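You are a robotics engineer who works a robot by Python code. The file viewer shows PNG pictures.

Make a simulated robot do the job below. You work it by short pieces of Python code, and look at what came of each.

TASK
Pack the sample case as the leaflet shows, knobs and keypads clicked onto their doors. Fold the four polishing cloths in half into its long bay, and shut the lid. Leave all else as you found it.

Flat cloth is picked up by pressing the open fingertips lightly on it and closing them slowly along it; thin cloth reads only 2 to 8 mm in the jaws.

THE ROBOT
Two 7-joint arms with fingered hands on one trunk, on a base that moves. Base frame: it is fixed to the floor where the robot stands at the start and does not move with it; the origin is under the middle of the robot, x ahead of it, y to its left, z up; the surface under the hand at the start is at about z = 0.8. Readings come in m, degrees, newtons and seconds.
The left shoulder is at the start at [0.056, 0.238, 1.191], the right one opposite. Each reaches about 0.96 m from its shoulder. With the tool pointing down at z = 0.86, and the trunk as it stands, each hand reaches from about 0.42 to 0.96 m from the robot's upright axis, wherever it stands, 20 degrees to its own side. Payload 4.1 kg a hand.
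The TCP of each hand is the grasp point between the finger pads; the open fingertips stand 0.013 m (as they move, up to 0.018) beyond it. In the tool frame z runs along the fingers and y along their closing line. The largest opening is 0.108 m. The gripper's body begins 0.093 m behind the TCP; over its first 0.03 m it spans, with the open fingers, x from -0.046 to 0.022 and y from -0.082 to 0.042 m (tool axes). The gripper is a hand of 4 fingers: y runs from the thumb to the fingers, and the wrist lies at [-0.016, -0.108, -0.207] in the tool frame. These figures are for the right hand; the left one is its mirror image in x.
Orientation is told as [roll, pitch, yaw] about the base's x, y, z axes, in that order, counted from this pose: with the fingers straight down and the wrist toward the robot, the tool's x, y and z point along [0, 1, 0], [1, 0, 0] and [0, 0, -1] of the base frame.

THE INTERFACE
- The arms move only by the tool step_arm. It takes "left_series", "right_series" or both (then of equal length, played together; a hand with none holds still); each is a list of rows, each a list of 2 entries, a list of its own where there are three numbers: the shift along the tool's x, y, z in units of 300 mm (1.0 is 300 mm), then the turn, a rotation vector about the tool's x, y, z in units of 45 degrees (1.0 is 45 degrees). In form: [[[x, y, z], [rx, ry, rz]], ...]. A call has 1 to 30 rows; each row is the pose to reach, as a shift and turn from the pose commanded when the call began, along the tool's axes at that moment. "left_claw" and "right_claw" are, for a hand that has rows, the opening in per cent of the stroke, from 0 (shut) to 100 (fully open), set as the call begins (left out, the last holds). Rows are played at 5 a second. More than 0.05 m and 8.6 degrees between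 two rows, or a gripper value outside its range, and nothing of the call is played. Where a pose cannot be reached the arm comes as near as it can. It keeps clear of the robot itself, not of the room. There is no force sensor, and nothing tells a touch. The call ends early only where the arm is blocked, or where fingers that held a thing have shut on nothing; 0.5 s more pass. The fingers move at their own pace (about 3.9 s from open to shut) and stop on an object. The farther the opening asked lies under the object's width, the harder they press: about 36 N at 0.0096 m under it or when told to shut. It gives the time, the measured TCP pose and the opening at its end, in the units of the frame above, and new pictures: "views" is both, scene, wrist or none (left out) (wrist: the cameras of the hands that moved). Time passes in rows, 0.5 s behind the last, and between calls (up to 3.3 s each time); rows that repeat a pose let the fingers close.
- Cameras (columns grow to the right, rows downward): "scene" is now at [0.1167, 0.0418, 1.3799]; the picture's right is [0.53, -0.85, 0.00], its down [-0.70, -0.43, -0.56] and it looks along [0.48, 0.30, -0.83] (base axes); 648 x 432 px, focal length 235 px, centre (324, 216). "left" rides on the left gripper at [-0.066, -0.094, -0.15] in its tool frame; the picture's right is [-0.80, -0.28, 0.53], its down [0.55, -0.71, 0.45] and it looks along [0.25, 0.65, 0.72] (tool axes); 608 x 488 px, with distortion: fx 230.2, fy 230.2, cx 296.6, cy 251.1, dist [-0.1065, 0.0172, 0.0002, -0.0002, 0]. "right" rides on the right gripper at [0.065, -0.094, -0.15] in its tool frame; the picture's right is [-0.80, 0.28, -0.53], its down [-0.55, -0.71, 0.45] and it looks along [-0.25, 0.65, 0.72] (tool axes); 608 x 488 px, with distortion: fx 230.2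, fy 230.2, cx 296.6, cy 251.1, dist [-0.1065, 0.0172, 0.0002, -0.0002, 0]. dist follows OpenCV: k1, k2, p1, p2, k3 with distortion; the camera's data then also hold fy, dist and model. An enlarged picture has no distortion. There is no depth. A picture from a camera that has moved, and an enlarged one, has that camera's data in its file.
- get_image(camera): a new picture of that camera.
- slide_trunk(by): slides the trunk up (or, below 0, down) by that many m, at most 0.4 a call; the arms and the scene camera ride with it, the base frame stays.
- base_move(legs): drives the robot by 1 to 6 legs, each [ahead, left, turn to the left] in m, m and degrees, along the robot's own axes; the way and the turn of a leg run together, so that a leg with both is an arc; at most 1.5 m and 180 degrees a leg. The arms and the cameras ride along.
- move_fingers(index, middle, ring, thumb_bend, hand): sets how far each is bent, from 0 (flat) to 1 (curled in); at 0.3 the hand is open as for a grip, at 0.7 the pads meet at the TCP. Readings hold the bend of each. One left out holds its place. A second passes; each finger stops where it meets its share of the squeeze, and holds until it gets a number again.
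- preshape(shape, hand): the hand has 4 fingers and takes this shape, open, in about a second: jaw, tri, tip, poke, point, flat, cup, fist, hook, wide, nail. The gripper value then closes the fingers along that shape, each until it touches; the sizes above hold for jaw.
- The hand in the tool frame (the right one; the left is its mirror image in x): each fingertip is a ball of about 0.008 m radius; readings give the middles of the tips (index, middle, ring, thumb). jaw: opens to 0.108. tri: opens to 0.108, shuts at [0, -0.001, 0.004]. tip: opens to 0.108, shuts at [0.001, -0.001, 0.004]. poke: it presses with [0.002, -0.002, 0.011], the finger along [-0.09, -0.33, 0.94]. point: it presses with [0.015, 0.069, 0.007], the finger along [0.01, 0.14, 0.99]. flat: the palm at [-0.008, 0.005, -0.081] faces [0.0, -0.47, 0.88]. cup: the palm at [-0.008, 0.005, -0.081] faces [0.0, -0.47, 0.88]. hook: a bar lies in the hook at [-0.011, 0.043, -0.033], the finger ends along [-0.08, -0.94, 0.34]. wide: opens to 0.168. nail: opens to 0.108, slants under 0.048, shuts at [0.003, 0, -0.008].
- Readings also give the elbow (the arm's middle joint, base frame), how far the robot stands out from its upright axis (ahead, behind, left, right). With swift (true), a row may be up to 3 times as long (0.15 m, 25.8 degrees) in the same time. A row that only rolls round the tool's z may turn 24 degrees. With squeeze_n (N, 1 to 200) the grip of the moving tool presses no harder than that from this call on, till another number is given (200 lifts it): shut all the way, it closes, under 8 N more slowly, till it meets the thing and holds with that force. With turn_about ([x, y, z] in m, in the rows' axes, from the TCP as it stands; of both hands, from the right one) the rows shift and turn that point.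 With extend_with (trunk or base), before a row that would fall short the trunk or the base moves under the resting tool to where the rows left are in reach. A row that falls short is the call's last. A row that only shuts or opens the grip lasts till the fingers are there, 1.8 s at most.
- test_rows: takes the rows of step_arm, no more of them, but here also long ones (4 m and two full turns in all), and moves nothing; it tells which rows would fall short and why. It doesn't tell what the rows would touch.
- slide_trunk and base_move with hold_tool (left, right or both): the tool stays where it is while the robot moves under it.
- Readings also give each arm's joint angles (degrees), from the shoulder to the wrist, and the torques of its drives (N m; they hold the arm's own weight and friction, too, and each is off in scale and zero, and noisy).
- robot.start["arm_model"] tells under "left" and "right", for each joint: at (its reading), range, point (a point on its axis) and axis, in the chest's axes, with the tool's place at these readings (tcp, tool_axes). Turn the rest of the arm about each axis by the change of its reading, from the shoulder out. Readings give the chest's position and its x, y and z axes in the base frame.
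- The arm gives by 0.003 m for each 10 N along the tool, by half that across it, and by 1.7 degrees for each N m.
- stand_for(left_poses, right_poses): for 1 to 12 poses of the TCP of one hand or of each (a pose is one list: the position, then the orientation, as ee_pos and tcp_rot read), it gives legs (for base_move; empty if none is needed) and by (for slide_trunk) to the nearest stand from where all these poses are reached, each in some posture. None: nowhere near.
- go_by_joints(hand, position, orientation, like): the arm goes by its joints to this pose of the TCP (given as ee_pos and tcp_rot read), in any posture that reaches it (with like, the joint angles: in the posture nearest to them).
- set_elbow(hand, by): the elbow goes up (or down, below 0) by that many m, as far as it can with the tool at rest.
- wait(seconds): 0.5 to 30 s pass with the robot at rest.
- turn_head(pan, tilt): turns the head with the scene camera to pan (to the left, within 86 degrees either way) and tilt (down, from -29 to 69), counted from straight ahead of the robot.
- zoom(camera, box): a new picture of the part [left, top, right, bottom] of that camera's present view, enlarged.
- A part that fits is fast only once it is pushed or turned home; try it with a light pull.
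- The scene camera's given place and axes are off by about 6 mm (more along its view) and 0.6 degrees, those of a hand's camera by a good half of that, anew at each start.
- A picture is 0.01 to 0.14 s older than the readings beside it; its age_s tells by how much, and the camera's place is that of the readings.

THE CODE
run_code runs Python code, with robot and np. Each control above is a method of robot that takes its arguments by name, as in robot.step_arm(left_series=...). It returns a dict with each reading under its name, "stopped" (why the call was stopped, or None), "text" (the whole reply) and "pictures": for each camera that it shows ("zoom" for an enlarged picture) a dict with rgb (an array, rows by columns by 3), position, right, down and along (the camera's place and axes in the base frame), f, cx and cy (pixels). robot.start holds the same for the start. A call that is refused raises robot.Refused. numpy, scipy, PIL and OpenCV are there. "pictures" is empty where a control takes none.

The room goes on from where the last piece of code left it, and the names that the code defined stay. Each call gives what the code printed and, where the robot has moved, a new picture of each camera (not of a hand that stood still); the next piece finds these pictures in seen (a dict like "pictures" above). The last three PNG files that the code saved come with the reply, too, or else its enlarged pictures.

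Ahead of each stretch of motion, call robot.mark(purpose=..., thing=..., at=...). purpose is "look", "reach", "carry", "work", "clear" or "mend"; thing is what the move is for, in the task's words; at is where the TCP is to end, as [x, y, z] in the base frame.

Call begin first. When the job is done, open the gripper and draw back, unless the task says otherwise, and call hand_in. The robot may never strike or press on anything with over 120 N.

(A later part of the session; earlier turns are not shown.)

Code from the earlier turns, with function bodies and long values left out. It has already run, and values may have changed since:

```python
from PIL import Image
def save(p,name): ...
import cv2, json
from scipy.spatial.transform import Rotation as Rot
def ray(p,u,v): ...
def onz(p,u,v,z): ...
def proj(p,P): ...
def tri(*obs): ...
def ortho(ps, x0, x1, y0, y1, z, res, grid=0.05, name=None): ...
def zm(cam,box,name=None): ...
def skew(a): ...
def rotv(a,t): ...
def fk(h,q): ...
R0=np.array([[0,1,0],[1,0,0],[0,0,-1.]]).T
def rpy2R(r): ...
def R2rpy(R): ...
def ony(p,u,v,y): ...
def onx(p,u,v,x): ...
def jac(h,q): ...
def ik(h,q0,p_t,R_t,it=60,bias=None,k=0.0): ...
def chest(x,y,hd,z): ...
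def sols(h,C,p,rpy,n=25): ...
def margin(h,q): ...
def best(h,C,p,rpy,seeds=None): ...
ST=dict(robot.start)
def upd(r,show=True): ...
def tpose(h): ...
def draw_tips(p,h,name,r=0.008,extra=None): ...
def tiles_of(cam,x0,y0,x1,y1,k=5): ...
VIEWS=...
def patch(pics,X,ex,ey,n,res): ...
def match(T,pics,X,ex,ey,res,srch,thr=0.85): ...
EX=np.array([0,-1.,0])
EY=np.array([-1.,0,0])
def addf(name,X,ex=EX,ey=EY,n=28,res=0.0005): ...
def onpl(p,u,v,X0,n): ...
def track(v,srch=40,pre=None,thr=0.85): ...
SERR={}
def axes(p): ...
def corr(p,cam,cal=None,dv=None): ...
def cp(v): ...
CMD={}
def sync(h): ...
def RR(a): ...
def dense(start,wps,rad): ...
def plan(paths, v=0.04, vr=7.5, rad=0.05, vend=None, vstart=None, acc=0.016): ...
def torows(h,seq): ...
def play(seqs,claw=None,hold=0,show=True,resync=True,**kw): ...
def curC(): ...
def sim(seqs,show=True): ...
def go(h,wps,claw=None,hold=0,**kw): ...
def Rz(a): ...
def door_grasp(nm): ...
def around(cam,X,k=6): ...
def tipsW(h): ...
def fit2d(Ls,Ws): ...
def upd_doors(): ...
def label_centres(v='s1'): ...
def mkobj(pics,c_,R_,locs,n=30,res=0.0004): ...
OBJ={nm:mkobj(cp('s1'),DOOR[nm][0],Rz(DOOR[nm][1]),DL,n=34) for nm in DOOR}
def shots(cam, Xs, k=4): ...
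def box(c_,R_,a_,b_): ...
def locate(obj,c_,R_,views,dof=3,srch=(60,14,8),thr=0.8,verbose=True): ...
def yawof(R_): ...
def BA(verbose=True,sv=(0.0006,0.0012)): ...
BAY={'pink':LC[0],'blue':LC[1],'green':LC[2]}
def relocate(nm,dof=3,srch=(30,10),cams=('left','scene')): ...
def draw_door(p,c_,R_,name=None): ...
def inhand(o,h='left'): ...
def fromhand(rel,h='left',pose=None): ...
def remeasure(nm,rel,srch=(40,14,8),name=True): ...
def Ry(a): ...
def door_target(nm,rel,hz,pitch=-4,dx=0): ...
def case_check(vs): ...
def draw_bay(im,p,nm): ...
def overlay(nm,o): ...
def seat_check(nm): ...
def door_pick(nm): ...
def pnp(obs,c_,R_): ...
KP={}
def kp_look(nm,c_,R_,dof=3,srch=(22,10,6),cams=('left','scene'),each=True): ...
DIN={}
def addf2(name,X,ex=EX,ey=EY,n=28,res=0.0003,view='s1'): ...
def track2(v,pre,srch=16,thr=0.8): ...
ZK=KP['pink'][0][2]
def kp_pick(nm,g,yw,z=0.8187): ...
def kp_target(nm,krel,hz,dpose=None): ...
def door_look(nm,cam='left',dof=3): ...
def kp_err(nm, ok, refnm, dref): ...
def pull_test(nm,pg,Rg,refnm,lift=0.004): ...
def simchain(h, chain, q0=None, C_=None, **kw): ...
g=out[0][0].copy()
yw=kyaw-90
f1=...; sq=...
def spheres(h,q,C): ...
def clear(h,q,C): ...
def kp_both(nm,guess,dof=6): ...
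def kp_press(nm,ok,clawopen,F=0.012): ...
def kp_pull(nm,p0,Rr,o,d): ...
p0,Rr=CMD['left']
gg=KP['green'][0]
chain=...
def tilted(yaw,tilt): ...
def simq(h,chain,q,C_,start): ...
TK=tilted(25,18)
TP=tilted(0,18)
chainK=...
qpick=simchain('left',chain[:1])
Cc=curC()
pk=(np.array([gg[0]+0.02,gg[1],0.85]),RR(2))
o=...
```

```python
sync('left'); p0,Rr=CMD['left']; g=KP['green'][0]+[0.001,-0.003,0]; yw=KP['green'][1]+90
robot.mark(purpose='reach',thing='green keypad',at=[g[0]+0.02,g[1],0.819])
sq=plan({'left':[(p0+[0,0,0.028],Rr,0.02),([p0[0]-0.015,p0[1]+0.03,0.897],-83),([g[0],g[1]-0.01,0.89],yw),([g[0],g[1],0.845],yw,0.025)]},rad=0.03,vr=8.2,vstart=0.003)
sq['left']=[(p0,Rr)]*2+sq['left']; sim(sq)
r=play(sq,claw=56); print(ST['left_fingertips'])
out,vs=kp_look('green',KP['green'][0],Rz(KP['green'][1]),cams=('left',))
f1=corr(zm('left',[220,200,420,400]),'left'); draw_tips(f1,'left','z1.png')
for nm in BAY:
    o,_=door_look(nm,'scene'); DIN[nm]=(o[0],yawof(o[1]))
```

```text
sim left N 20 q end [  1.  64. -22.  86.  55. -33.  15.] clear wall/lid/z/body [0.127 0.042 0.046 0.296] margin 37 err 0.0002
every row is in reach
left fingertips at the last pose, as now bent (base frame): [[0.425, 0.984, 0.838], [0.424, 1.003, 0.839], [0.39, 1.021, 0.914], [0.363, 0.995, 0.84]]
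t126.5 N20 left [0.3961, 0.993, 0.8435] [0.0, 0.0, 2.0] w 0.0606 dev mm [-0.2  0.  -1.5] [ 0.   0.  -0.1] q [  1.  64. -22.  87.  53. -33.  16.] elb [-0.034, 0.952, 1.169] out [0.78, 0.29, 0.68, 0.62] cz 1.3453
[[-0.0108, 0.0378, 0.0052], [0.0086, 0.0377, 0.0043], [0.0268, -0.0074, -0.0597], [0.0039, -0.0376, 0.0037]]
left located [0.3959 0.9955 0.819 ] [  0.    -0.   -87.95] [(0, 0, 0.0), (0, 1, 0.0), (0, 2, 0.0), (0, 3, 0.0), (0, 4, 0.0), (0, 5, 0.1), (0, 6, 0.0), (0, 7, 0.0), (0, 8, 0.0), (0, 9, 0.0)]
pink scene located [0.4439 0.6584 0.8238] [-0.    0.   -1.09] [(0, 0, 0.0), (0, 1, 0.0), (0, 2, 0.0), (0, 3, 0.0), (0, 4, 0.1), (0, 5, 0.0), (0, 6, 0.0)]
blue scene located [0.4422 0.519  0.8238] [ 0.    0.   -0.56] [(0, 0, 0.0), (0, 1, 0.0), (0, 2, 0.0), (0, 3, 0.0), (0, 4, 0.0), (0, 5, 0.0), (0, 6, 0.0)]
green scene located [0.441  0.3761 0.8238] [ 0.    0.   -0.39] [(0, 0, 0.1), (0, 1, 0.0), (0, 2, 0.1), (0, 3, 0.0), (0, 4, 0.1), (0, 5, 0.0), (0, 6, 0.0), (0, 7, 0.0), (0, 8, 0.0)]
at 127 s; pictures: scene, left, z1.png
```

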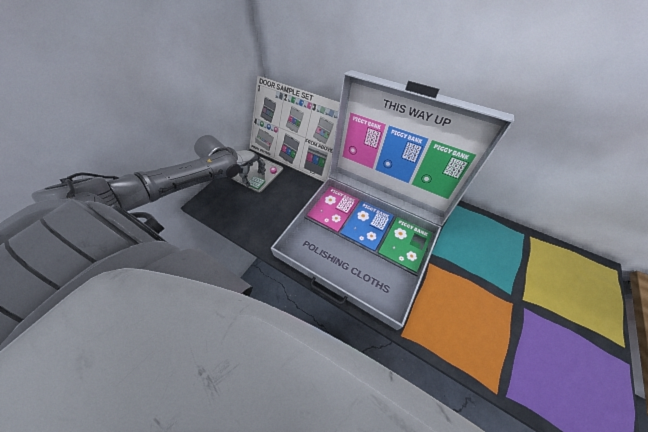

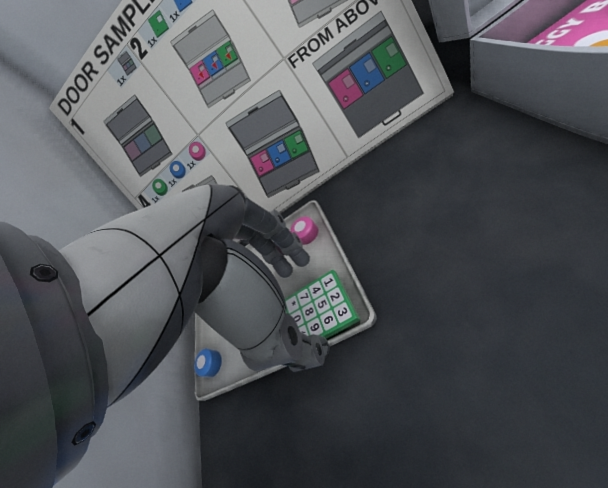

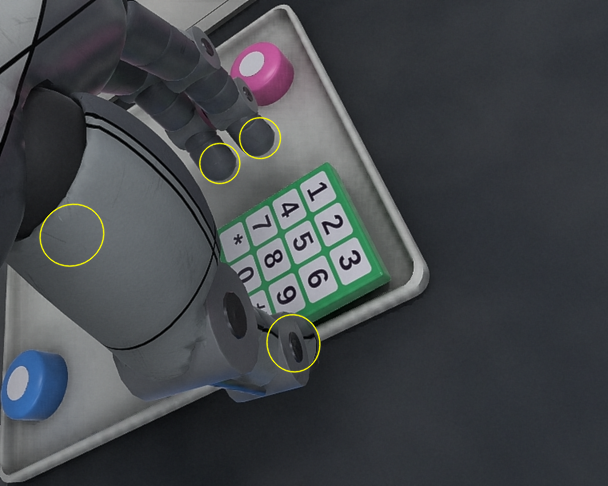

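```python
sync('left'); p0,Rr=CMD['left']; y0=0.9925
r=go('left',[([0.3965,y0,0.8245],Rr,0.01),([0.4175,y0,0.8245],Rr,0.006),([0.4195,y0,0.8195],Rr,0.004)],rad=0.002)
o,vs=kp_look('green',np.array([0.4145,0.9955,ZK]),Rz(-88),dof=3,each=False,cams=('left',),srch=(26,12,6))
f1=corr(zm('left',[220,200,420,400]),'left'); draw_tips(f1,'left','z1.png'); print(tipsW('left'))
```

```text
t128.4 N7 left [0.4195, 0.9925, 0.8191] [0.0, 0.1, 2.0] w 0.0606 dev mm [ 0.   0.  -0.4] [-0.   0.1  0. ] q [  6.  61. -25.  79.  55. -32.  12.] elb [-0.006, 0.938, 1.151] out [0.78, 0.29, 0.68, 0.62] cz 1.3453
located [0.415  0.9954 0.819 ] [ -0.    -0.   -87.77] [(0, 0, 0.0), (0, 1, 0.0), (0, 2, 0.1), (0, 3, 0.0), (0, 4, 0.0), (0, 5, 0.1), (0, 6, 0.0), (0, 7, 0.0)]
[[0.4576 0.983  0.8138]
 [0.4569 1.0024 0.8147]
 [0.4113 1.019  0.8788]
 [0.3802 0.9946 0.8165]]
at 128 s; pictures: scene, left, z1.png
```

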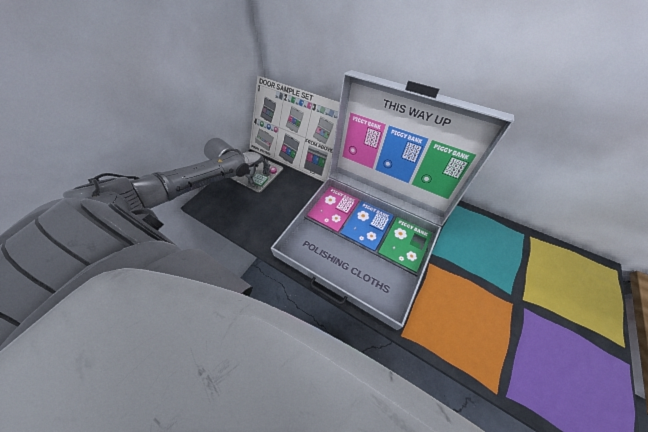

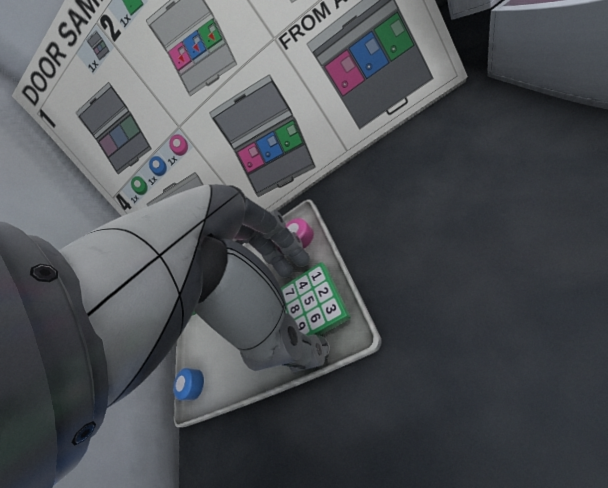

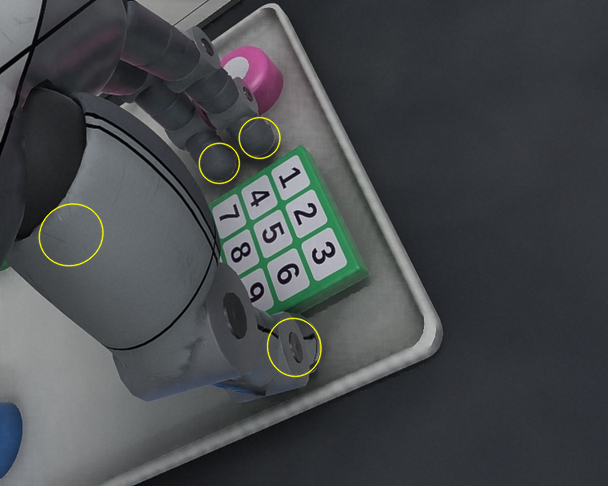

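```python
r=play({'left':[CMD['left']]},claw=30,squeeze_n=12); print(ST['left_fingertips'])
if not r['stopped'] and 0.04<ST['left_gripper_width']<0.05:
    p0,Rr=CMD['left']; TG=np.array([0.42,0.87,0.8163])
    robot.mark(purpose='carry',thing='green keypad',at=list(TG))
    r=go('left',[(p0+[0,0,0.032],Rz(4)@Rr,0.015),(TG+[0,0,0.028],62),(TG,62,0.01)],rad=0.015,vr=8.2)
    o,vs=kp_look('green',TG+[0.003,0,0],Rz(-28),dof=6,each=False,cams=('left',),srch=(26,12,6))
```

```text
t129.7 N1 left [0.4194, 0.9926, 0.8192] [0.0, 0.0, 2.0] w 0.0445 dev mm [-0.1  0.1 -0.3] [0. 0. 0.] q [  6.  61. -25.  80.  55. -32.  12.] elb [-0.006, 0.938, 1.151] out [0.78, 0.29, 0.68, 0.62] cz 1.3453
[[-0.0087, 0.0282, 0.0048], [0.01, 0.0282, 0.0054], [0.0265, -0.0084, -0.0646], [0.0034, -0.0313, 0.0029]]
t133.5 N13 left [0.4197, 0.8697, 0.8159] [-0.3, -0.1, 62.0] w 0.0444 dev mm [-0.3 -0.3 -0.4] [-0.1 -0.3 -0. ] q [  8.  31. -15.  89.  -4. -81.  81.] elb [0.013, 0.803, 1.022] out [0.78, 0.29, 0.57, 0.62] cz 1.3452
located [0.4185 0.8692 0.8165] [ -0.15  -0.19 -27.32] [(0, 0, 0.0), (0, 1, 0.0), (0, 2, 0.0), (0, 3, 0.0), (0, 4, 0.0), (0, 5, 0.0), (0, 6, 0.0), (0, 7, 0.0)]
at 134 s; pictures: scene, left, 983_zoom.png, 984_zoom.png, 985_zoom.png
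```

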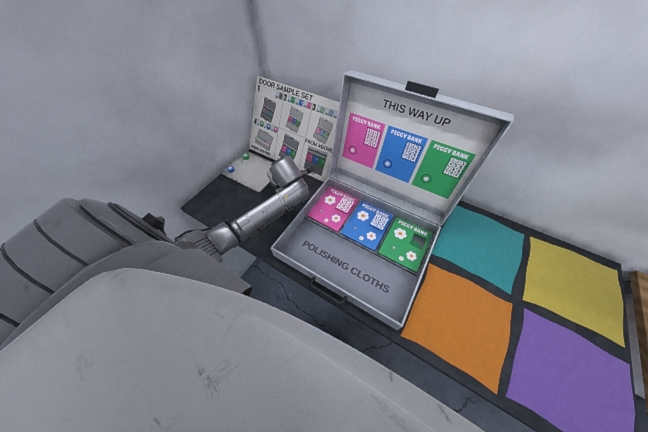

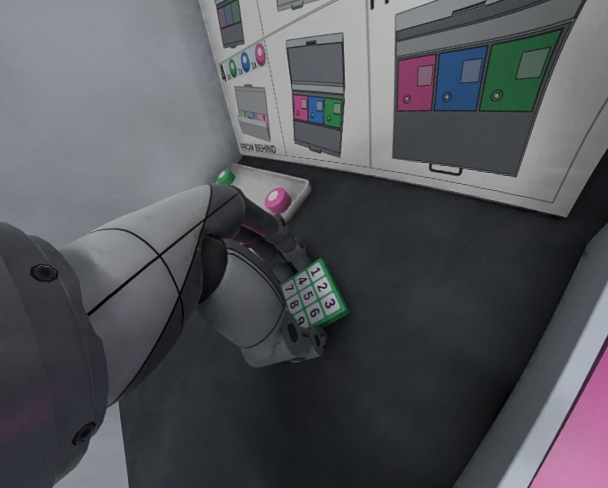

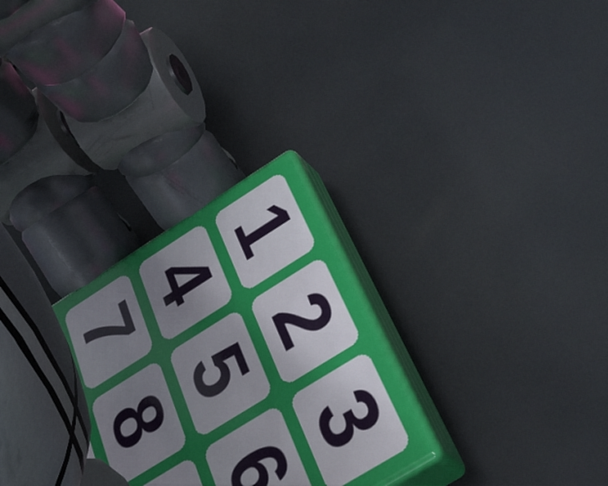

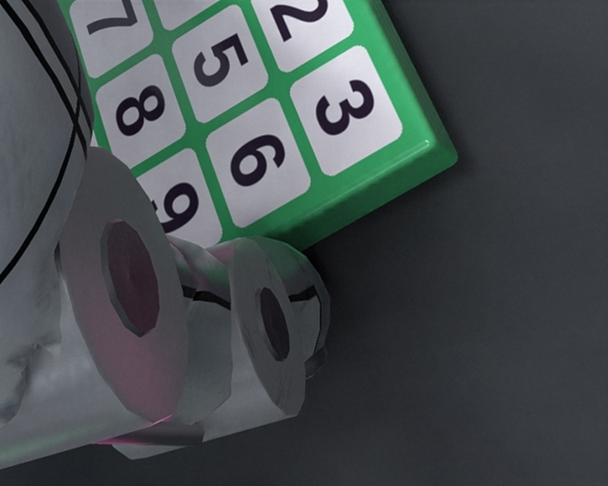

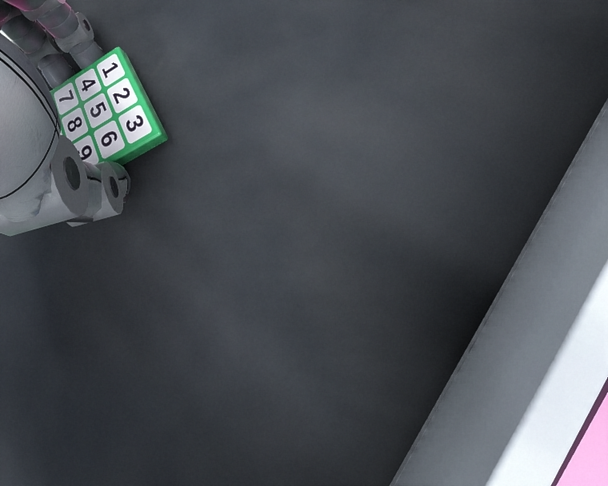

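```python
sync('left'); p0,Rr=CMD['left']; g=o[0].copy(); yw=yawof(o[1])
robot.mark(purpose='reach',thing='green keypad',at=[g[0],g[1],0.816])
sq=plan({'left':[(p0+[0,0,0.022],Rr,0.014),([g[0],g[1],0.84],yw)]},rad=0.003,vr=8.4,vstart=0.004)
sq['left']=[(p0,Rr)]*2+sq['left']; sim(sq)
r=play(sq,claw=63)
o2,vs=kp_look('green',g-[0,0,0.0005],Rz(yw),dof=6,each=False,srch=(20,10,6))
o3,vs=kp_look('green',o2[0],Rz(yw),dof=3,each=True,srch=(10,6))
```

```text
sim left N 16 q end [ 14.  69. -42.  92.  74. -28. -10.] clear wall/lid/z/body [0.166 0.108 0.026 0.236] margin 32 err 0.0003
every row is in reach
left fingertips at the last pose, as now bent (base frame): [[0.44, 0.847, 0.836], [0.449, 0.864, 0.836], [0.428, 0.896, 0.911], [0.392, 0.887, 0.837]]
t138.9 N16 left [0.4188, 0.8687, 0.8394] [-0.2, 0.3, -27.2] w 0.068 dev mm [ 0.3 -0.5 -0.6] [-0.   0.4  0.1] q [ 13.  68. -39.  93.  72. -31. -10.] elb [0.018, 0.956, 1.196] out [0.78, 0.29, 0.66, 0.62] cz 1.3458
located [0.4169 0.8695 0.8158] [ -0.1    0.12 -27.32] [(0, 0, 0.1), (0, 1, 0.1), (0, 2, 0.1), (0, 3, 0.2), (0, 4, 0.1), (0, 5, 0.1), (0, 6, 0.2), (0, 7, 0.2), (0, 8, 0.2), (0, 10, 0.2), (0, 11, 0.2), (1, 0, 0.2), (1, 1, 0.2), (1, 2, 0.2), (1, 3, 0.1), (1, 4, 0.2), (1, 5, 0.2), (1, 6, 0.1), (1, 7, 0.1), (1, 8, 0.1), (1, 9, 0.1), (1, 10, 0.1), (1, 11, 0.1)]
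left located [0.4171 0.8695 0.8158] [ -0.     0.   -27.41] [(0, 0, 0.1), (0, 1, 0.0), (0, 2, 0.0), (0, 3, 0.0), (0, 4, 0.0), (0, 5, 0.0), (0, 6, 0.0), (0, 7, 0.0), (0, 8, 0.0), (0, 10, 0.0), (0, 11, 0.1)]
scene located [0.4168 0.8695 0.8158] [ -0.     0.   -27.36] [(0, 0, 0.1), (0, 1, 0.0), (0, 2, 0.0), (0, 3, 0.0), (0, 4, 0.0), (0, 5, 0.0), (0, 6, 0.0), (0, 7, 0.0), (0, 8, 0.0), (0, 9, 0.0), (0, 10, 0.0), (0, 11, 0.0)]
at 139 s; pictures: scene, left, 1001_zoom.png, 1002_zoom.png, 1004_zoom.png
```

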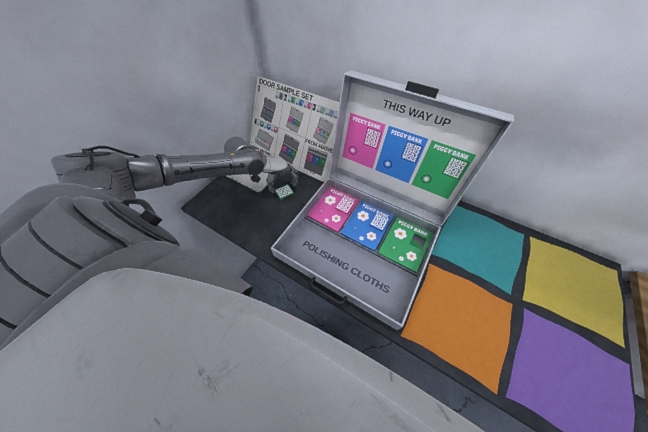

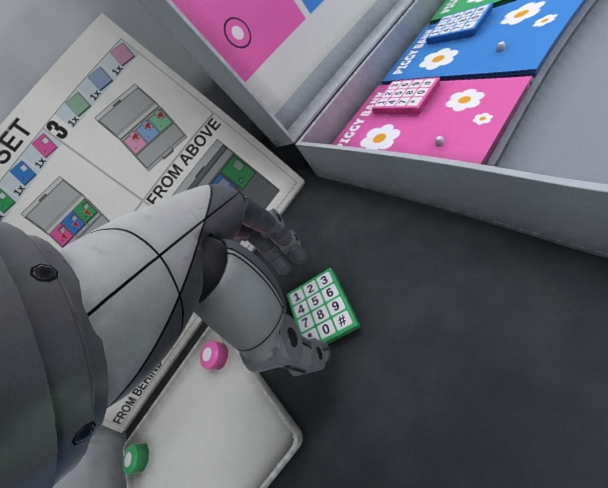

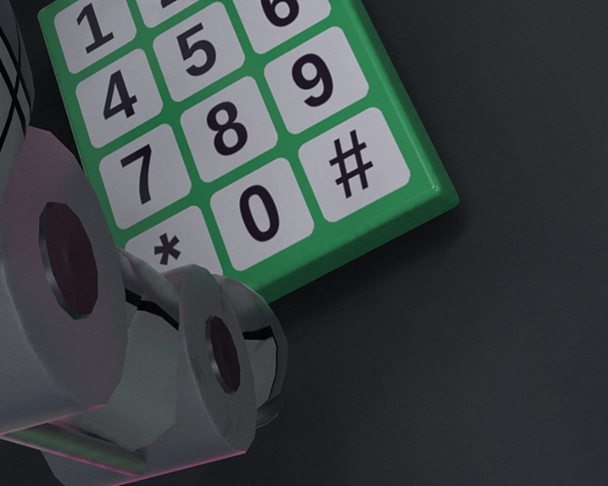

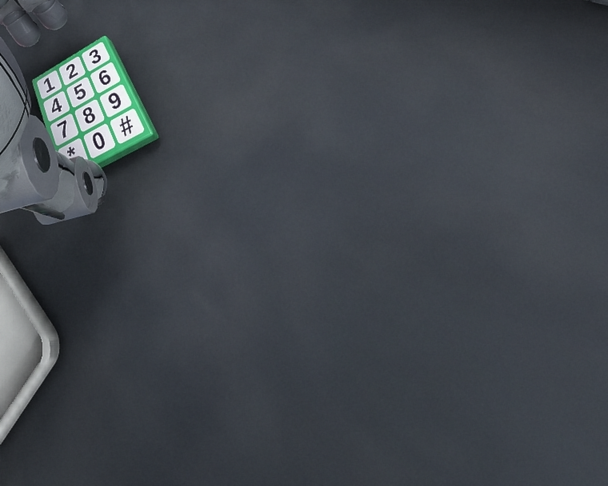

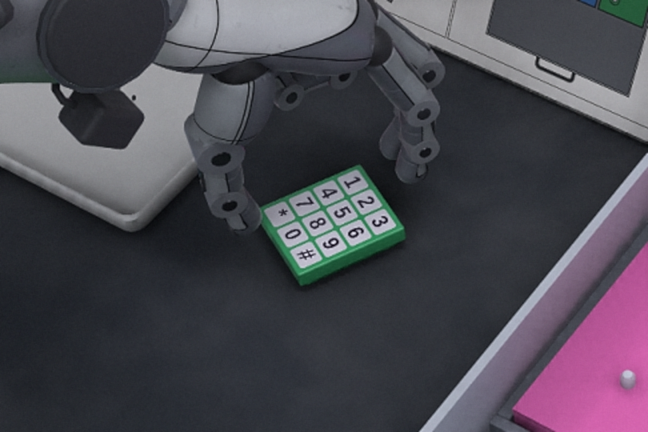

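```python
g=o3[0][0].copy(); yw=yawof(o3[0][1])
if kp_pick('green',g,yw,z=0.8157):
    o,vs=kp_look('green',g+[0,0,0.025],Rz(yw),dof=6,each=False)
    krel=inhand(o); pt,Rt=kp_target('green',krel,0.0135); print(pt,R2rpy(Rt))
    sync('left'); p0,Rr=CMD['left']
    sq=plan({'left':[([p0[0],p0[1]-0.02,0.897],-25),([pt[0]-0.007,pt[1]+0.01,0.895],Rt),(pt,Rt,0.02)]},vr=8.2,rad=0.035); sim(sq)
    r=play(sq)
    ok,vs=kp_look('green',*fromhand(krel),dof=6,each=False,cams=('left',),srch=(12,6))
    dg,_=door_look('green'); db,_=door_look('blue'); door_look('green','scene')
    kp_look('green',*ok,dof=3,each=False,cams=('scene',),srch=(16,6))
    if dg: kp_err('green',ok,'green',dg)
    if db: kp_err('green',ok,'blue',db)
    p1=corr(zm('left',[230,220,410,370]),'left'); draw_door(p1,*(dg or (DIN['green'][0],Rz(DIN['green'][1]))),'z1.png');
```

```text
t140.0 N3 left [0.4172, 0.8706, 0.8158] [0.1, 0.1, -27.7] w 0.068 dev mm [0.1 1.1 0.1] [ 0.1  0.  -0.3] q [ 13.  66. -41.  90.  73. -28. -13.] elb [0.021, 0.951, 1.186] out [0.78, 0.29, 0.65, 0.62] cz 1.3451
t141.3 N1 left [0.4173, 0.8705, 0.8158] [0.1, 0.1, -27.7] w 0.0527 dev mm [0.2 1.  0.1] [ 0.1  0.  -0.3] q [ 13.  66. -41.  90.  73. -28. -13.] elb [0.022, 0.951, 1.185] out [0.78, 0.29, 0.65, 0.62] cz 1.3451
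t142.4 N3 left [0.4171, 0.8702, 0.8415] [0.2, 0.1, -27.7] w 0.0522 dev mm [-0.   0.7  0.8] [ 0.2 -0.  -0.3] q [ 13.  69. -40.  94.  72. -30. -10.] elb [0.017, 0.959, 1.201] out [0.78, 0.29, 0.66, 0.62] cz 1.3451
[[-0.0102, 0.0341, 0.0037], [0.0088, 0.0341, 0.0041], [0.0273, -0.0037, -0.0709], [0.0032, -0.0345, 0.0041]]
located [0.416  0.8695 0.8418] [  0.01   0.13 -27.5 ] [(0, 1, 0.3), (0, 2, 0.2), (0, 4, 0.3), (0, 5, 0.2), (0, 7, 0.3), (0, 8, 0.3), (0, 10, 0.3), (0, 11, 0.2), (1, 0, 0.1), (1, 1, 0.2), (1, 2, 0.3), (1, 3, 0.1), (1, 4, 0.2), (1, 5, 0.3), (1, 6, 0.1), (1, 7, 0.2), (1, 8, 0.3), (1, 9, 0.1), (1, 10, 0.1), (1, 11, 0.2)]
[0.4664 0.3441 0.8461] [ 0.1936 -0.0255 -0.5846]
sim left N 18 q end [ 30.   8. -56.  86.  -4. -77.  65.] clear wall/lid/z/body [0.157 0.09  0.056 0.13 ] margin 30 err 0.0001
every row is in reach
left fingertips at the last pose, as now bent (base frame): [[0.503, 0.334, 0.844], [0.503, 0.353, 0.844], [0.465, 0.372, 0.919], [0.434, 0.348, 0.845]]
t147.2 N18 left [0.4688, 0.3443, 0.8479] [0.0, -0.3, -0.3] w 0.0522 dev mm [2.4 0.2 1.8] [-0.2 -0.3  0.3] q [ 32.  10. -58.  87.  -2. -78.  68.] elb [0.153, 0.632, 1.029] out [0.78, 0.29, 0.33, 0.63] cz 1.345
located [0.4688 0.3431 0.8478] [ 0.65 -0.47 -0.15] [(0, 1, 0.0), (0, 2, 0.0), (0, 4, 0.0), (0, 5, 0.0), (0, 7, 0.0), (0, 8, 0.0), (0, 10, 0.0), (0, 11, 0.0)]
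green left located [0.4406 0.3762 0.8238] [-0.  -0.  -0.4] [(0, 3, 0.1), (0, 4, 0.1)]
blue left located [0.442  0.5187 0.8238] [-0.    0.   -0.73] [(0, 0, 0.1), (0, 1, 0.2), (0, 2, 0.1), (0, 3, 0.1), (0, 4, 0.2), (0, 5, 0.3), (0, 6, 0.1)]
green scene located [0.4411 0.3762 0.8238] [-0.    0.   -0.35] [(0, 0, 0.1), (0, 1, 0.1), (0, 2, 0.1), (0, 5, 0.0)]
locate: too few 0
to go mm [ -3.5  -0.  -24. ] yaw -0.25
to go mm [ -3.3  -0.4 -24. ] yaw -0.4
at 147 s; pictures: scene, left, z1.png
```

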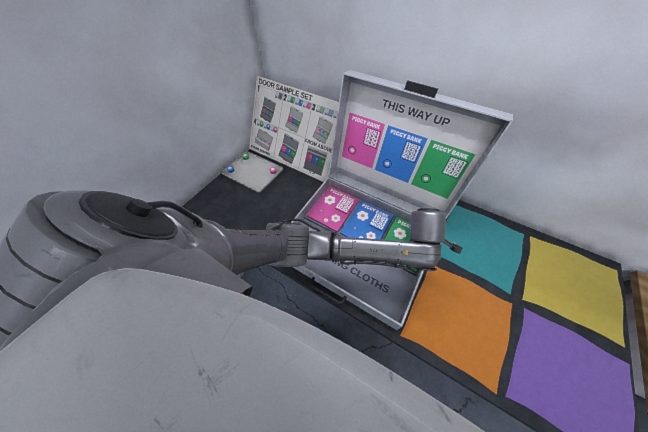

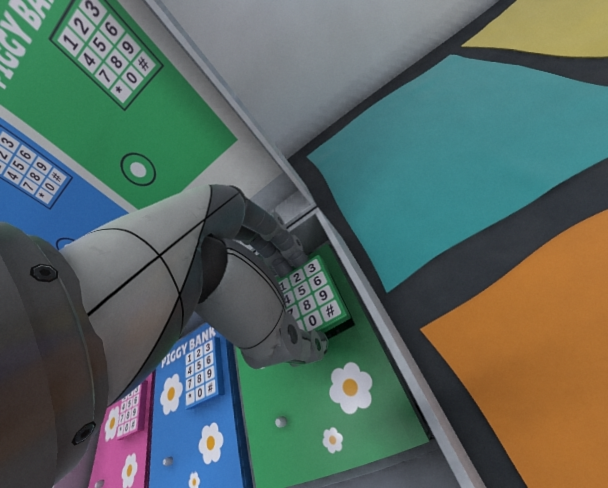

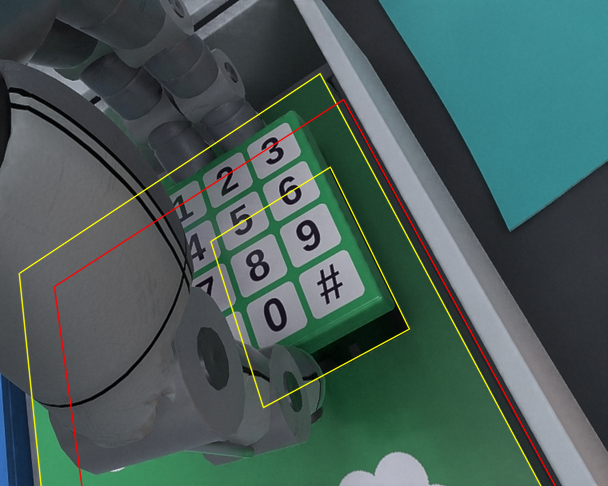

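```python
krel=inhand(ok); sync('left'); p0,Rr=CMD['left']; R2_=Rz(-0.2)@Rr; d_=np.array([-0.0032,-0.0001,0])
r=play({'left':[(p0+d_*0.7+[0,0,-0.003],R2_),(p0+d_+[0,0,-0.0058],R2_)]})
ok,vs=kp_look('green',*fromhand(krel),dof=6,each=False,cams=('left',),srch=(12,6)); dg,_=door_look('green'); e,ey=kp_err('green',ok,'green',dg)
if np.abs(e[:2]).max()<0.0012:
    p1_,R1_=CMD['left']; e2=np.r_[e[:2]+[0.0002,0],0]; dz=0.8355-ST['left_ee_pos'][2]
    r=play({'left':[(p1_+e2+[0,0,dz*k],R1_) for k in(0.15,0.55,1)]})
    ok,vs=kp_look('green',*fromhand(krel),dof=6,each=False,cams=('left',),srch=(12,6)); dg,_=door_look('green'); e,ey=kp_err('green',ok,'green',dg)
```

```text
t148.1 N2 left [0.4657, 0.3447, 0.8427] [0.0, -0.4, -0.3] w 0.0524 dev mm [0.1 0.5 0.6] [-0.  -0.1  0.2] q [ 31.  10. -58.  86.  -3. -77.  68.] elb [0.15, 0.632, 1.027] out [0.78, 0.29, 0.33, 0.63] cz 1.345
located [0.4659 0.3434 0.8424] [ 0.73 -0.52 -0.14] [(0, 1, 0.0), (0, 2, 0.0), (0, 4, 0.0), (0, 5, 0.0), (0, 7, 0.0), (0, 8, 0.0), (0, 10, 0.0), (0, 11, 0.0)]
green left located [0.4407 0.376  0.8238] [-0.   -0.   -0.29] [(0, 3, 0.0), (0, 4, 0.0)]
to go mm [ -0.4  -0.5 -18.6] yaw -0.15
t149.2 N3 left [0.4657, 0.3437, 0.8362] [0.0, -0.3, -0.3] w 0.0521 dev mm [0.3 0.  1.3] [-0.  -0.   0.2] q [ 31.  10. -58.  85.  -3. -76.  68.] elb [0.148, 0.631, 1.026] out [0.78, 0.29, 0.33, 0.63] cz 1.345
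located [0.4657 0.3424 0.8359] [ 0.7  -0.58 -0.53] [(0, 1, 0.0), (0, 2, 0.0), (0, 4, 0.0), (0, 5, 0.0), (0, 7, 0.0), (0, 8, 0.0), (0, 10, 0.0), (0, 11, 0.0)]
green left located [0.4408 0.3759 0.8238] [-0.   -0.   -0.33] [(0, 3, 0.0), (0, 4, 0.0)]
to go mm [ -0.2   0.4 -12. ] yaw 0.19
at 149 s; pictures: scene, left, 1073_zoom.png, 1074_zoom.png, 1075_zoom.png
```

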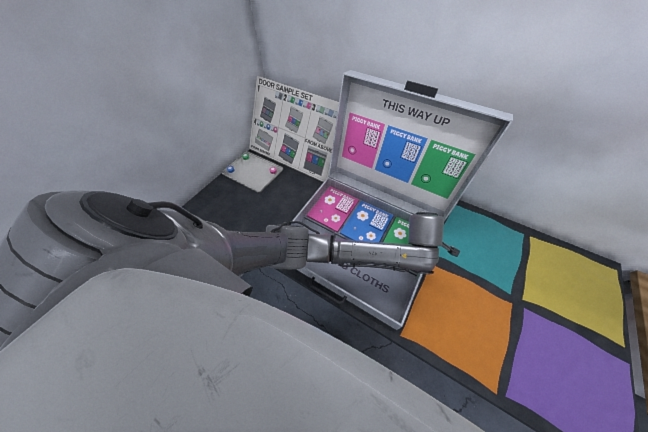

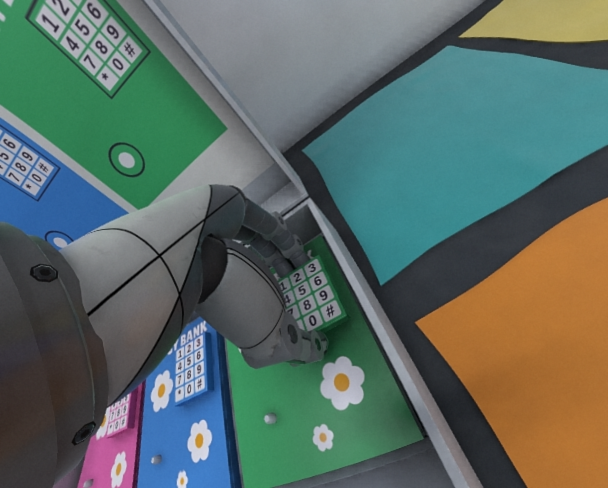

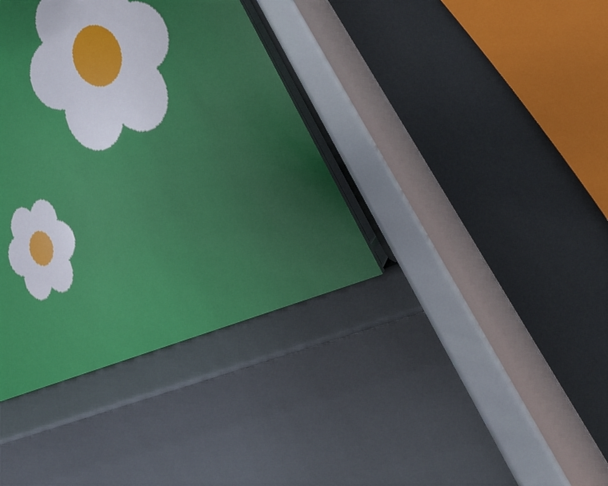

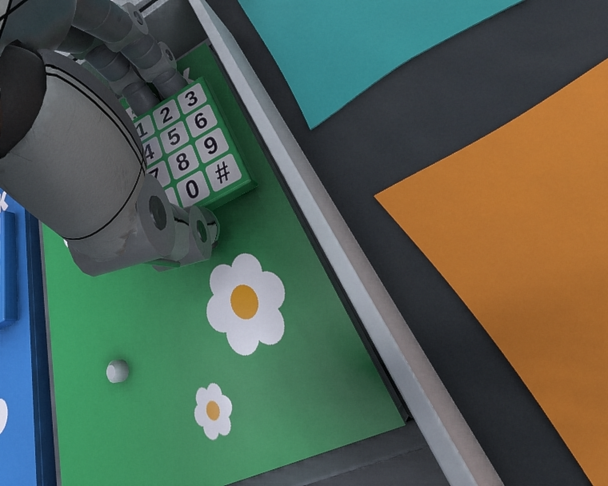

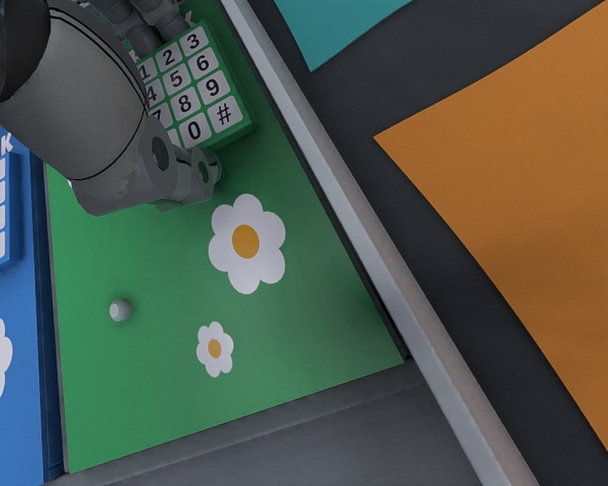

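```python
res_=kp_press('green',ok,60)
p1=corr(zm('left',[280,250,390,360]),'left'); save(p1,'z1.png')
```

```text
t151.4 N5 left [0.466, 0.3437, 0.8531] [0.0, -0.3, -0.3] w 0.064 dev mm [ 0.3  0.  -1.1] [0. 0. 0.] q [ 31.  10. -58.  88.  -3. -78.  67.] elb [0.151, 0.632, 1.028] out [0.78, 0.29, 0.33, 0.63] cz 1.345
located [0.4661 0.3426 0.8347] [-0.14  0.27 -0.71] [(0, 0, 0.0), (0, 1, 0.0), (0, 2, 0.0), (0, 3, 0.0), (0, 4, 0.0), (0, 5, 0.0), (0, 6, 0.0), (0, 7, 0.0), (0, 8, 0.0), (0, 10, 0.0), (0, 11, 0.0)]
located [0.4415 0.3758 0.8243] [ 0.   -0.   -0.36] [(0, 3, 0.1), (0, 4, 0.1), (1, 0, 0.1), (1, 1, 0.0), (1, 2, 0.2), (1, 5, 0.0)]
keypad in door frame mm [-0.2 -0.1 10.4] yaw -0.36
rest height 0.010420334113536378 tilt 0.30333974836866107
t154.7 N14 left [0.4641, 0.3441, 0.8433] [-0.4, -0.1, -0.6] w 0.01 dev mm [-1.6  0.4 10. ] [-0.4  0.2 -0.3] q [ 31.  10. -58.  86.  -3. -76.  67.] elb [0.149, 0.63, 1.026] out [0.78, 0.29, 0.33, 0.62] cz 1.3451
t156.4 N8 left [0.4652, 0.3437, 0.8525] [-0.1, -0.1, -0.4] w 0.0656 dev mm [-0.5  0.  -0.7] [-0.1  0.2 -0.1] q [ 32.  10. -58.  88.  -2. -78.  68.] elb [0.153, 0.633, 1.029] out [0.78, 0.29, 0.33, 0.63] cz 1.345
located [0.4662 0.3423 0.8332] [-0.12  0.24 -0.28] [(0, 0, 0.0), (0, 1, 0.0), (0, 2, 0.0), (0, 3, 0.0), (0, 4, 0.0), (0, 5, 0.0), (0, 6, 0.0), (0, 7, 0.0), (0, 8, 0.0), (0, 10, 0.0), (0, 11, 0.0)]
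located [0.4414 0.3757 0.8245] [ 0.  -0.  -0.2] [(0, 3, 0.3), (0, 4, 0.1), (1, 0, 0.1), (1, 1, 0.1), (1, 2, 0.2), (1, 5, 0.0)]
keypad in door frame mm [-0.1 -0.2  8.6] yaw -0.08
at 156 s; pictures: scene, left, z1.png
```

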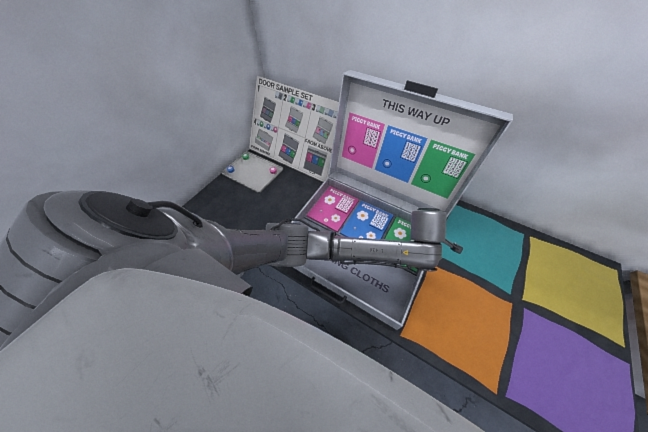

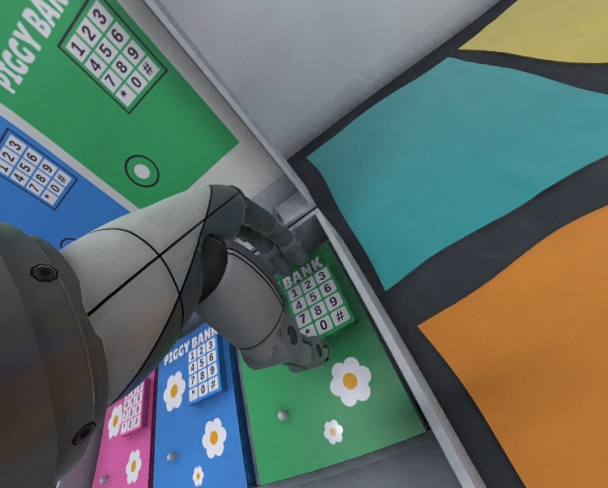

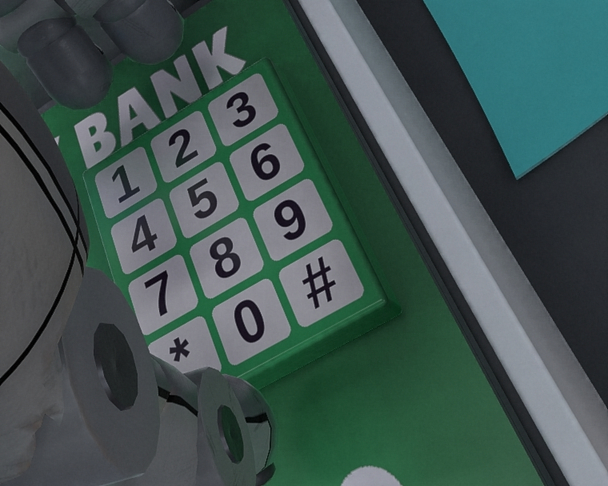

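```python
kp_pull('green',*res_)
ts=corr(around('scene',np.array([0.44,1.06,0.82]),9),'scene'); save(ts,'z1.png')
def blob(p,X,z,half=0.016,res=0.0001,thr=None,name=None):
    # centre of the pale disc near X on the plane z
    n=int(half/res); g_=(np.arange(2*n+1)-n)*res; P=np.array([X[0],X[1],z])+g_[None,:,None]*EX+g_[:,None,None]*EY; uv=proj(p,P).astype(np.float32)
    im=cv2.remap(np.asarray(p['rgb']).astype(np.uint8),uv[...,0].copy(),uv[...,1].copy(),cv2.INTER_CUBIC); mn=cv2.GaussianBlur(im.min(2),(0,0),1.5)
    hsv=cv2.cvtColor(cv2.GaussianBlur(im,(0,0),1.5),cv2.COLOR_RGB2HSV); m=(hsv[...,1]<(thr or 70)).astype(np.uint8)
    k,lab,st,ce=cv2.connectedComponentsWithStats(m); bst=None
    for i in range(1,k):
        if st[i,0]>0 and st[i,1]>0 and st[i,0]+st[i,2]<2*n+1 and st[i,1]+st[i,3]<2*n+1 and (bst is None or st[i,4]>st[bst,4]): bst=i
    if name: Image.fromarray(im).save(name)
    if bst is None: return None
    C_=np.array([X[0],X[1],z])+res*((ce[bst][0]-n)*EX+(ce[bst][1]-n)*EY); return C_,2*np.sqrt(st[bst,4]/np.pi)*res,st[bst,2]*res,st[bst,3]*res
KN={'pink':np.array([0.491,0.983,0.82]),'blue':np.array([0.402,1.143,0.82]),'green':np.array([0.496,1.142,0.82])}
l4=[corr(p,'left',dv=SERR['l4']) for p in VIEWS['l4']['pics']]
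for nm in KN: print(nm,blob(ts,KN[nm],0.82))
bb=blob(l4[-1],KN['pink'],0.82); print('l4',bb)
bs=blob(ts,KN['pink'],0.82); print(tri((ts,*proj(ts,bs[0])),(l4[-1],*proj(l4[-1],bb[0]))))
pg_=DIN['green'][0]+Rz(DIN['green'][1])@[-0.042,0.028,0]
uv=proj(corr(seen['left'],'left'),pg_); pz=corr(zm('left',[uv[0]-25,uv[1]-20,uv[0]+25,uv[1]+20]),'left'); save(pz,'z2.png')
pg2=DIN['pink'][0]+Rz(DIN['pink'][1])@[-0.042,0.028,0]; uv=proj(corr(seen['left'],'left'),pg2); pz2=corr(zm('left',[uv[0]-25,min(uv[1]-20,448),uv[0]+25,min(uv[1]+20,488)]),'left'); save(pz2,'z3.png')
```

```text
t157.5 N3 left [0.4656, 0.3438, 0.8367] [0.1, -1.2, -0.4] w 0.0652 dev mm [-0.1  0.1  1.5] [ 0.1 -0.  -0.1] q [ 31.  10. -59.  85.  -4. -76.  69.] elb [0.147, 0.632, 1.025] out [0.78, 0.29, 0.33, 0.63] cz 1.3452
t158.8 N1 left [0.4661, 0.344, 0.8364] [0.1, -1.1, -0.4] w 0.0534 dev mm [0.4 0.3 1.2] [ 0.1  0.1 -0.1] q [ 31.  10. -59.  85.  -4. -76.  69.] elb [0.1481, 0.632, 1.025] out [0.78, 0.29, 0.33, 0.63] cz 1.345
t159.7 N2 left [0.4662, 0.3439, 0.8407] [0.1, -1.4, -0.4] w 0.0527 dev mm [0.5 0.2 0. ] [ 0.1 -0.2 -0.1] q [ 31.  10. -59.  86.  -4. -76.  69.] elb [0.1481, 0.632, 1.025] out [0.78, 0.29, 0.33, 0.63] cz 1.345
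located [0.4659 0.3424 0.8372] [-0.49 -1.47 -0.25] [(0, 1, 0.0), (0, 2, 0.0), (0, 4, 0.0), (0, 5, 0.0), (0, 7, 0.1), (0, 8, 0.0), (0, 10, 0.0), (0, 11, 0.0)]
located [0.4413 0.3754 0.828 ] [ 0.   -0.    0.12] [(0, 3, 0.5), (0, 4, 0.7), (1, 0, 0.1), (1, 1, 0.3), (1, 2, 0.4), (1, 5, 0.7)]
keypad in door frame mm [-0.5 -0.   9.1] yaw -0.37
keypad rose 4.0 door rose 3.5
t160.7 N2 left [0.4665, 0.344, 0.8368] [0.1, -1.2, -0.4] w 0.0521 dev mm [0.8 0.3 0.6] [ 0.1 -0.  -0.1] q [ 31.  10. -59.  85.  -4. -76.  69.] elb [0.147, 0.631, 1.025] out [0.78, 0.29, 0.33, 0.63] cz 1.3451
pink (array([0.4898, 0.9813, 0.82  ]), np.float64(0.014242630524843581), np.float64(0.0142), np.float64(0.0143))
blue (array([0.4015, 1.142 , 0.82  ]), np.float64(0.013854272314662573), np.float64(0.013900000000000001), np.float64(0.0137))
green (array([0.4952, 1.1405, 0.82  ]), np.float64(0.014516237276018515), np.float64(0.0146), np.float64(0.0145))
l4 (array([0.4898, 0.9815, 0.82  ]), np.float64(0.014161945243739746), np.float64(0.0142), np.float64(0.0142))
(array([0.4898, 0.9814, 0.8199]), [0.0001, 0.0001])
at 161 s; pictures: scene, left, z1.png, z2.png, z3.png
```

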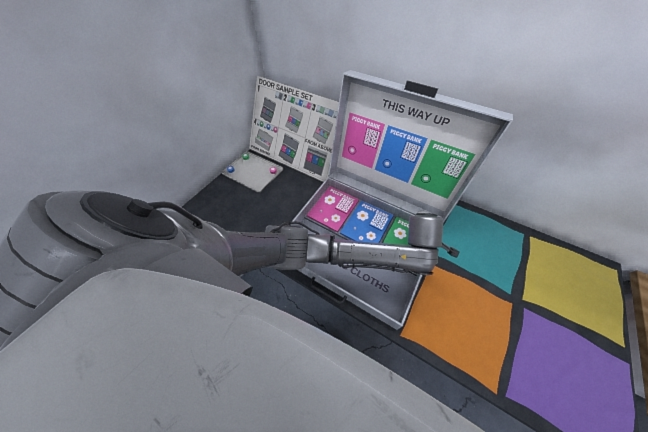

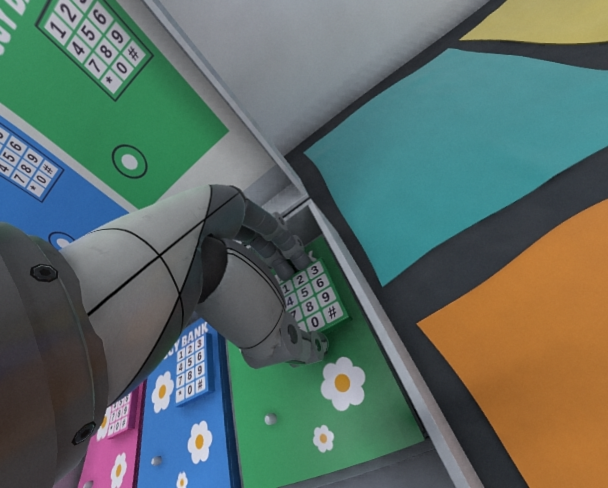

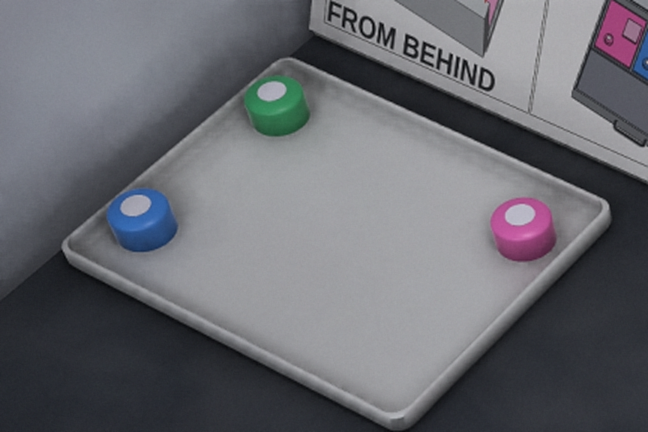

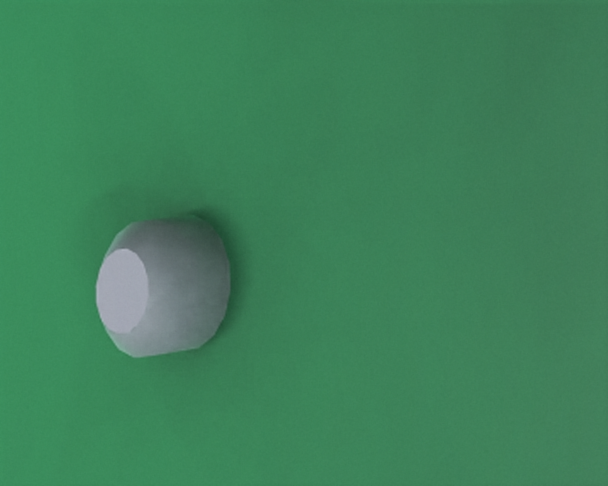

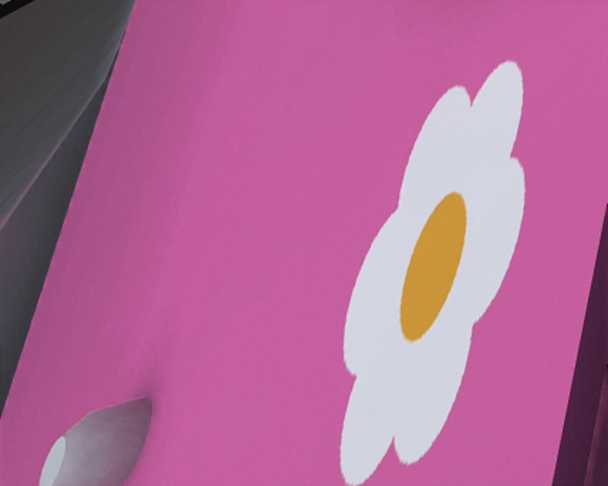

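```python
KN={nm:blob(ts,KN[nm],0.82)[0] for nm in KN}
sync('left'); p0,Rr=CMD['left']; g=KN['pink']; yw=12
robot.mark(purpose='reach',thing='pink knob',at=[g[0],g[1],0.8175])
s1_=plan({'left':[(p0+[0,0,0.025],Rr,0.02)]},vstart=0.003,vend=0.015); s1_['left']=[(p0,Rr)]*2+s1_['left']
r=play(s1_,claw=58,show=False)
sq=plan({'left':[([p0[0]-0.005,p0[1]+0.06,0.895],2),([g[0]-0.002,g[1]-0.01,0.89],yw),([g[0]-0.0015,g[1]-0.001,0.843],yw,0.025)]},rad=0.035,vstart=0.015); sim(sq)
r=play(sq,claw=34); print(ST['left_fingertips'])
def dot(cam,X,z,k=8,name=None):
    p=corr(robot.get_image(camera=cam)['pictures'][cam],cam); uv=proj(p,X); W,H=(648,432) if cam=='scene' else (608,488)
    x=np.clip(uv[0]-W/k/2,0,W-W/k); y=np.clip(uv[1]-H/k/2,0,H-H/k); q=corr(zm(cam,[x,y,x+W/k,y+H/k]),cam)
    if name: save(q,name)
    return blob(q,X,z),q
b_,q_=dot('left',g,0.82,5); print(b_); draw_tips(q_,'left','z1.png')
for nm in BAY:
    o,_=door_look(nm,'scene'); DIN[nm]=(o[0],yawof(o[1]))
pgs=corr(around('scene',pg_,16),'scene'); save(pgs,'z2.png')
```

```text
sim left N 19 q end [ 17.  58. -31.  73.  45. -37.  29.] clear wall/lid/z/body [0.156 0.091 0.053 0.142] margin 31 err 0.0
every row is in reach
left fingertips at the last pose, as now bent (base frame): [[0.529, 0.98, 0.837], [0.524, 0.997, 0.838], [0.477, 1.005, 0.905], [0.448, 0.976, 0.839]]
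t167.8 N19 left [0.4886, 0.9805, 0.8415] [0.1, 0.1, 11.8] w 0.0363 dev mm [ 0.3  0.2 -1.5] [ 0.1  0.1 -0.2] q [ 17.  58. -31.  74.  45. -37.  30.] elb [0.052, 0.921, 1.149] out [0.78, 0.29, 0.66, 0.62] cz 1.3458
[[-0.0086, 0.0257, 0.0037], [0.0098, 0.025, 0.0045], [0.0276, -0.0081, -0.0604], [0.0016, -0.0257, 0.0027]]
(array([0.4906, 0.9804, 0.82  ]), np.float64(0.01415160231180179), np.float64(0.0142), np.float64(0.014100000000000001))
pink scene located [0.444  0.6589 0.8238] [-0.   0.  -0.9] [(0, 0, 0.0), (0, 1, 0.0), (0, 2, 0.0), (0, 3, 0.0), (0, 4, 0.1), (0, 5, 0.1), (0, 6, 0.1)]
blue scene located [0.4425 0.5192 0.8238] [ 0.    0.   -0.47] [(0, 0, 0.0), (0, 1, 0.0), (0, 2, 0.1), (0, 3, 0.0), (0, 4, 0.0), (0, 5, 0.0), (0, 6, 0.0)]
green scene located [0.4416 0.376  0.8238] [-0.    0.   -0.38] [(0, 0, 0.1), (0, 1, 0.0), (0, 2, 0.1), (0, 3, 0.0), (0, 4, 0.0), (0, 5, 0.1), (0, 6, 0.0)]
at 168 s; pictures: scene, left, z1.png, z2.png
```

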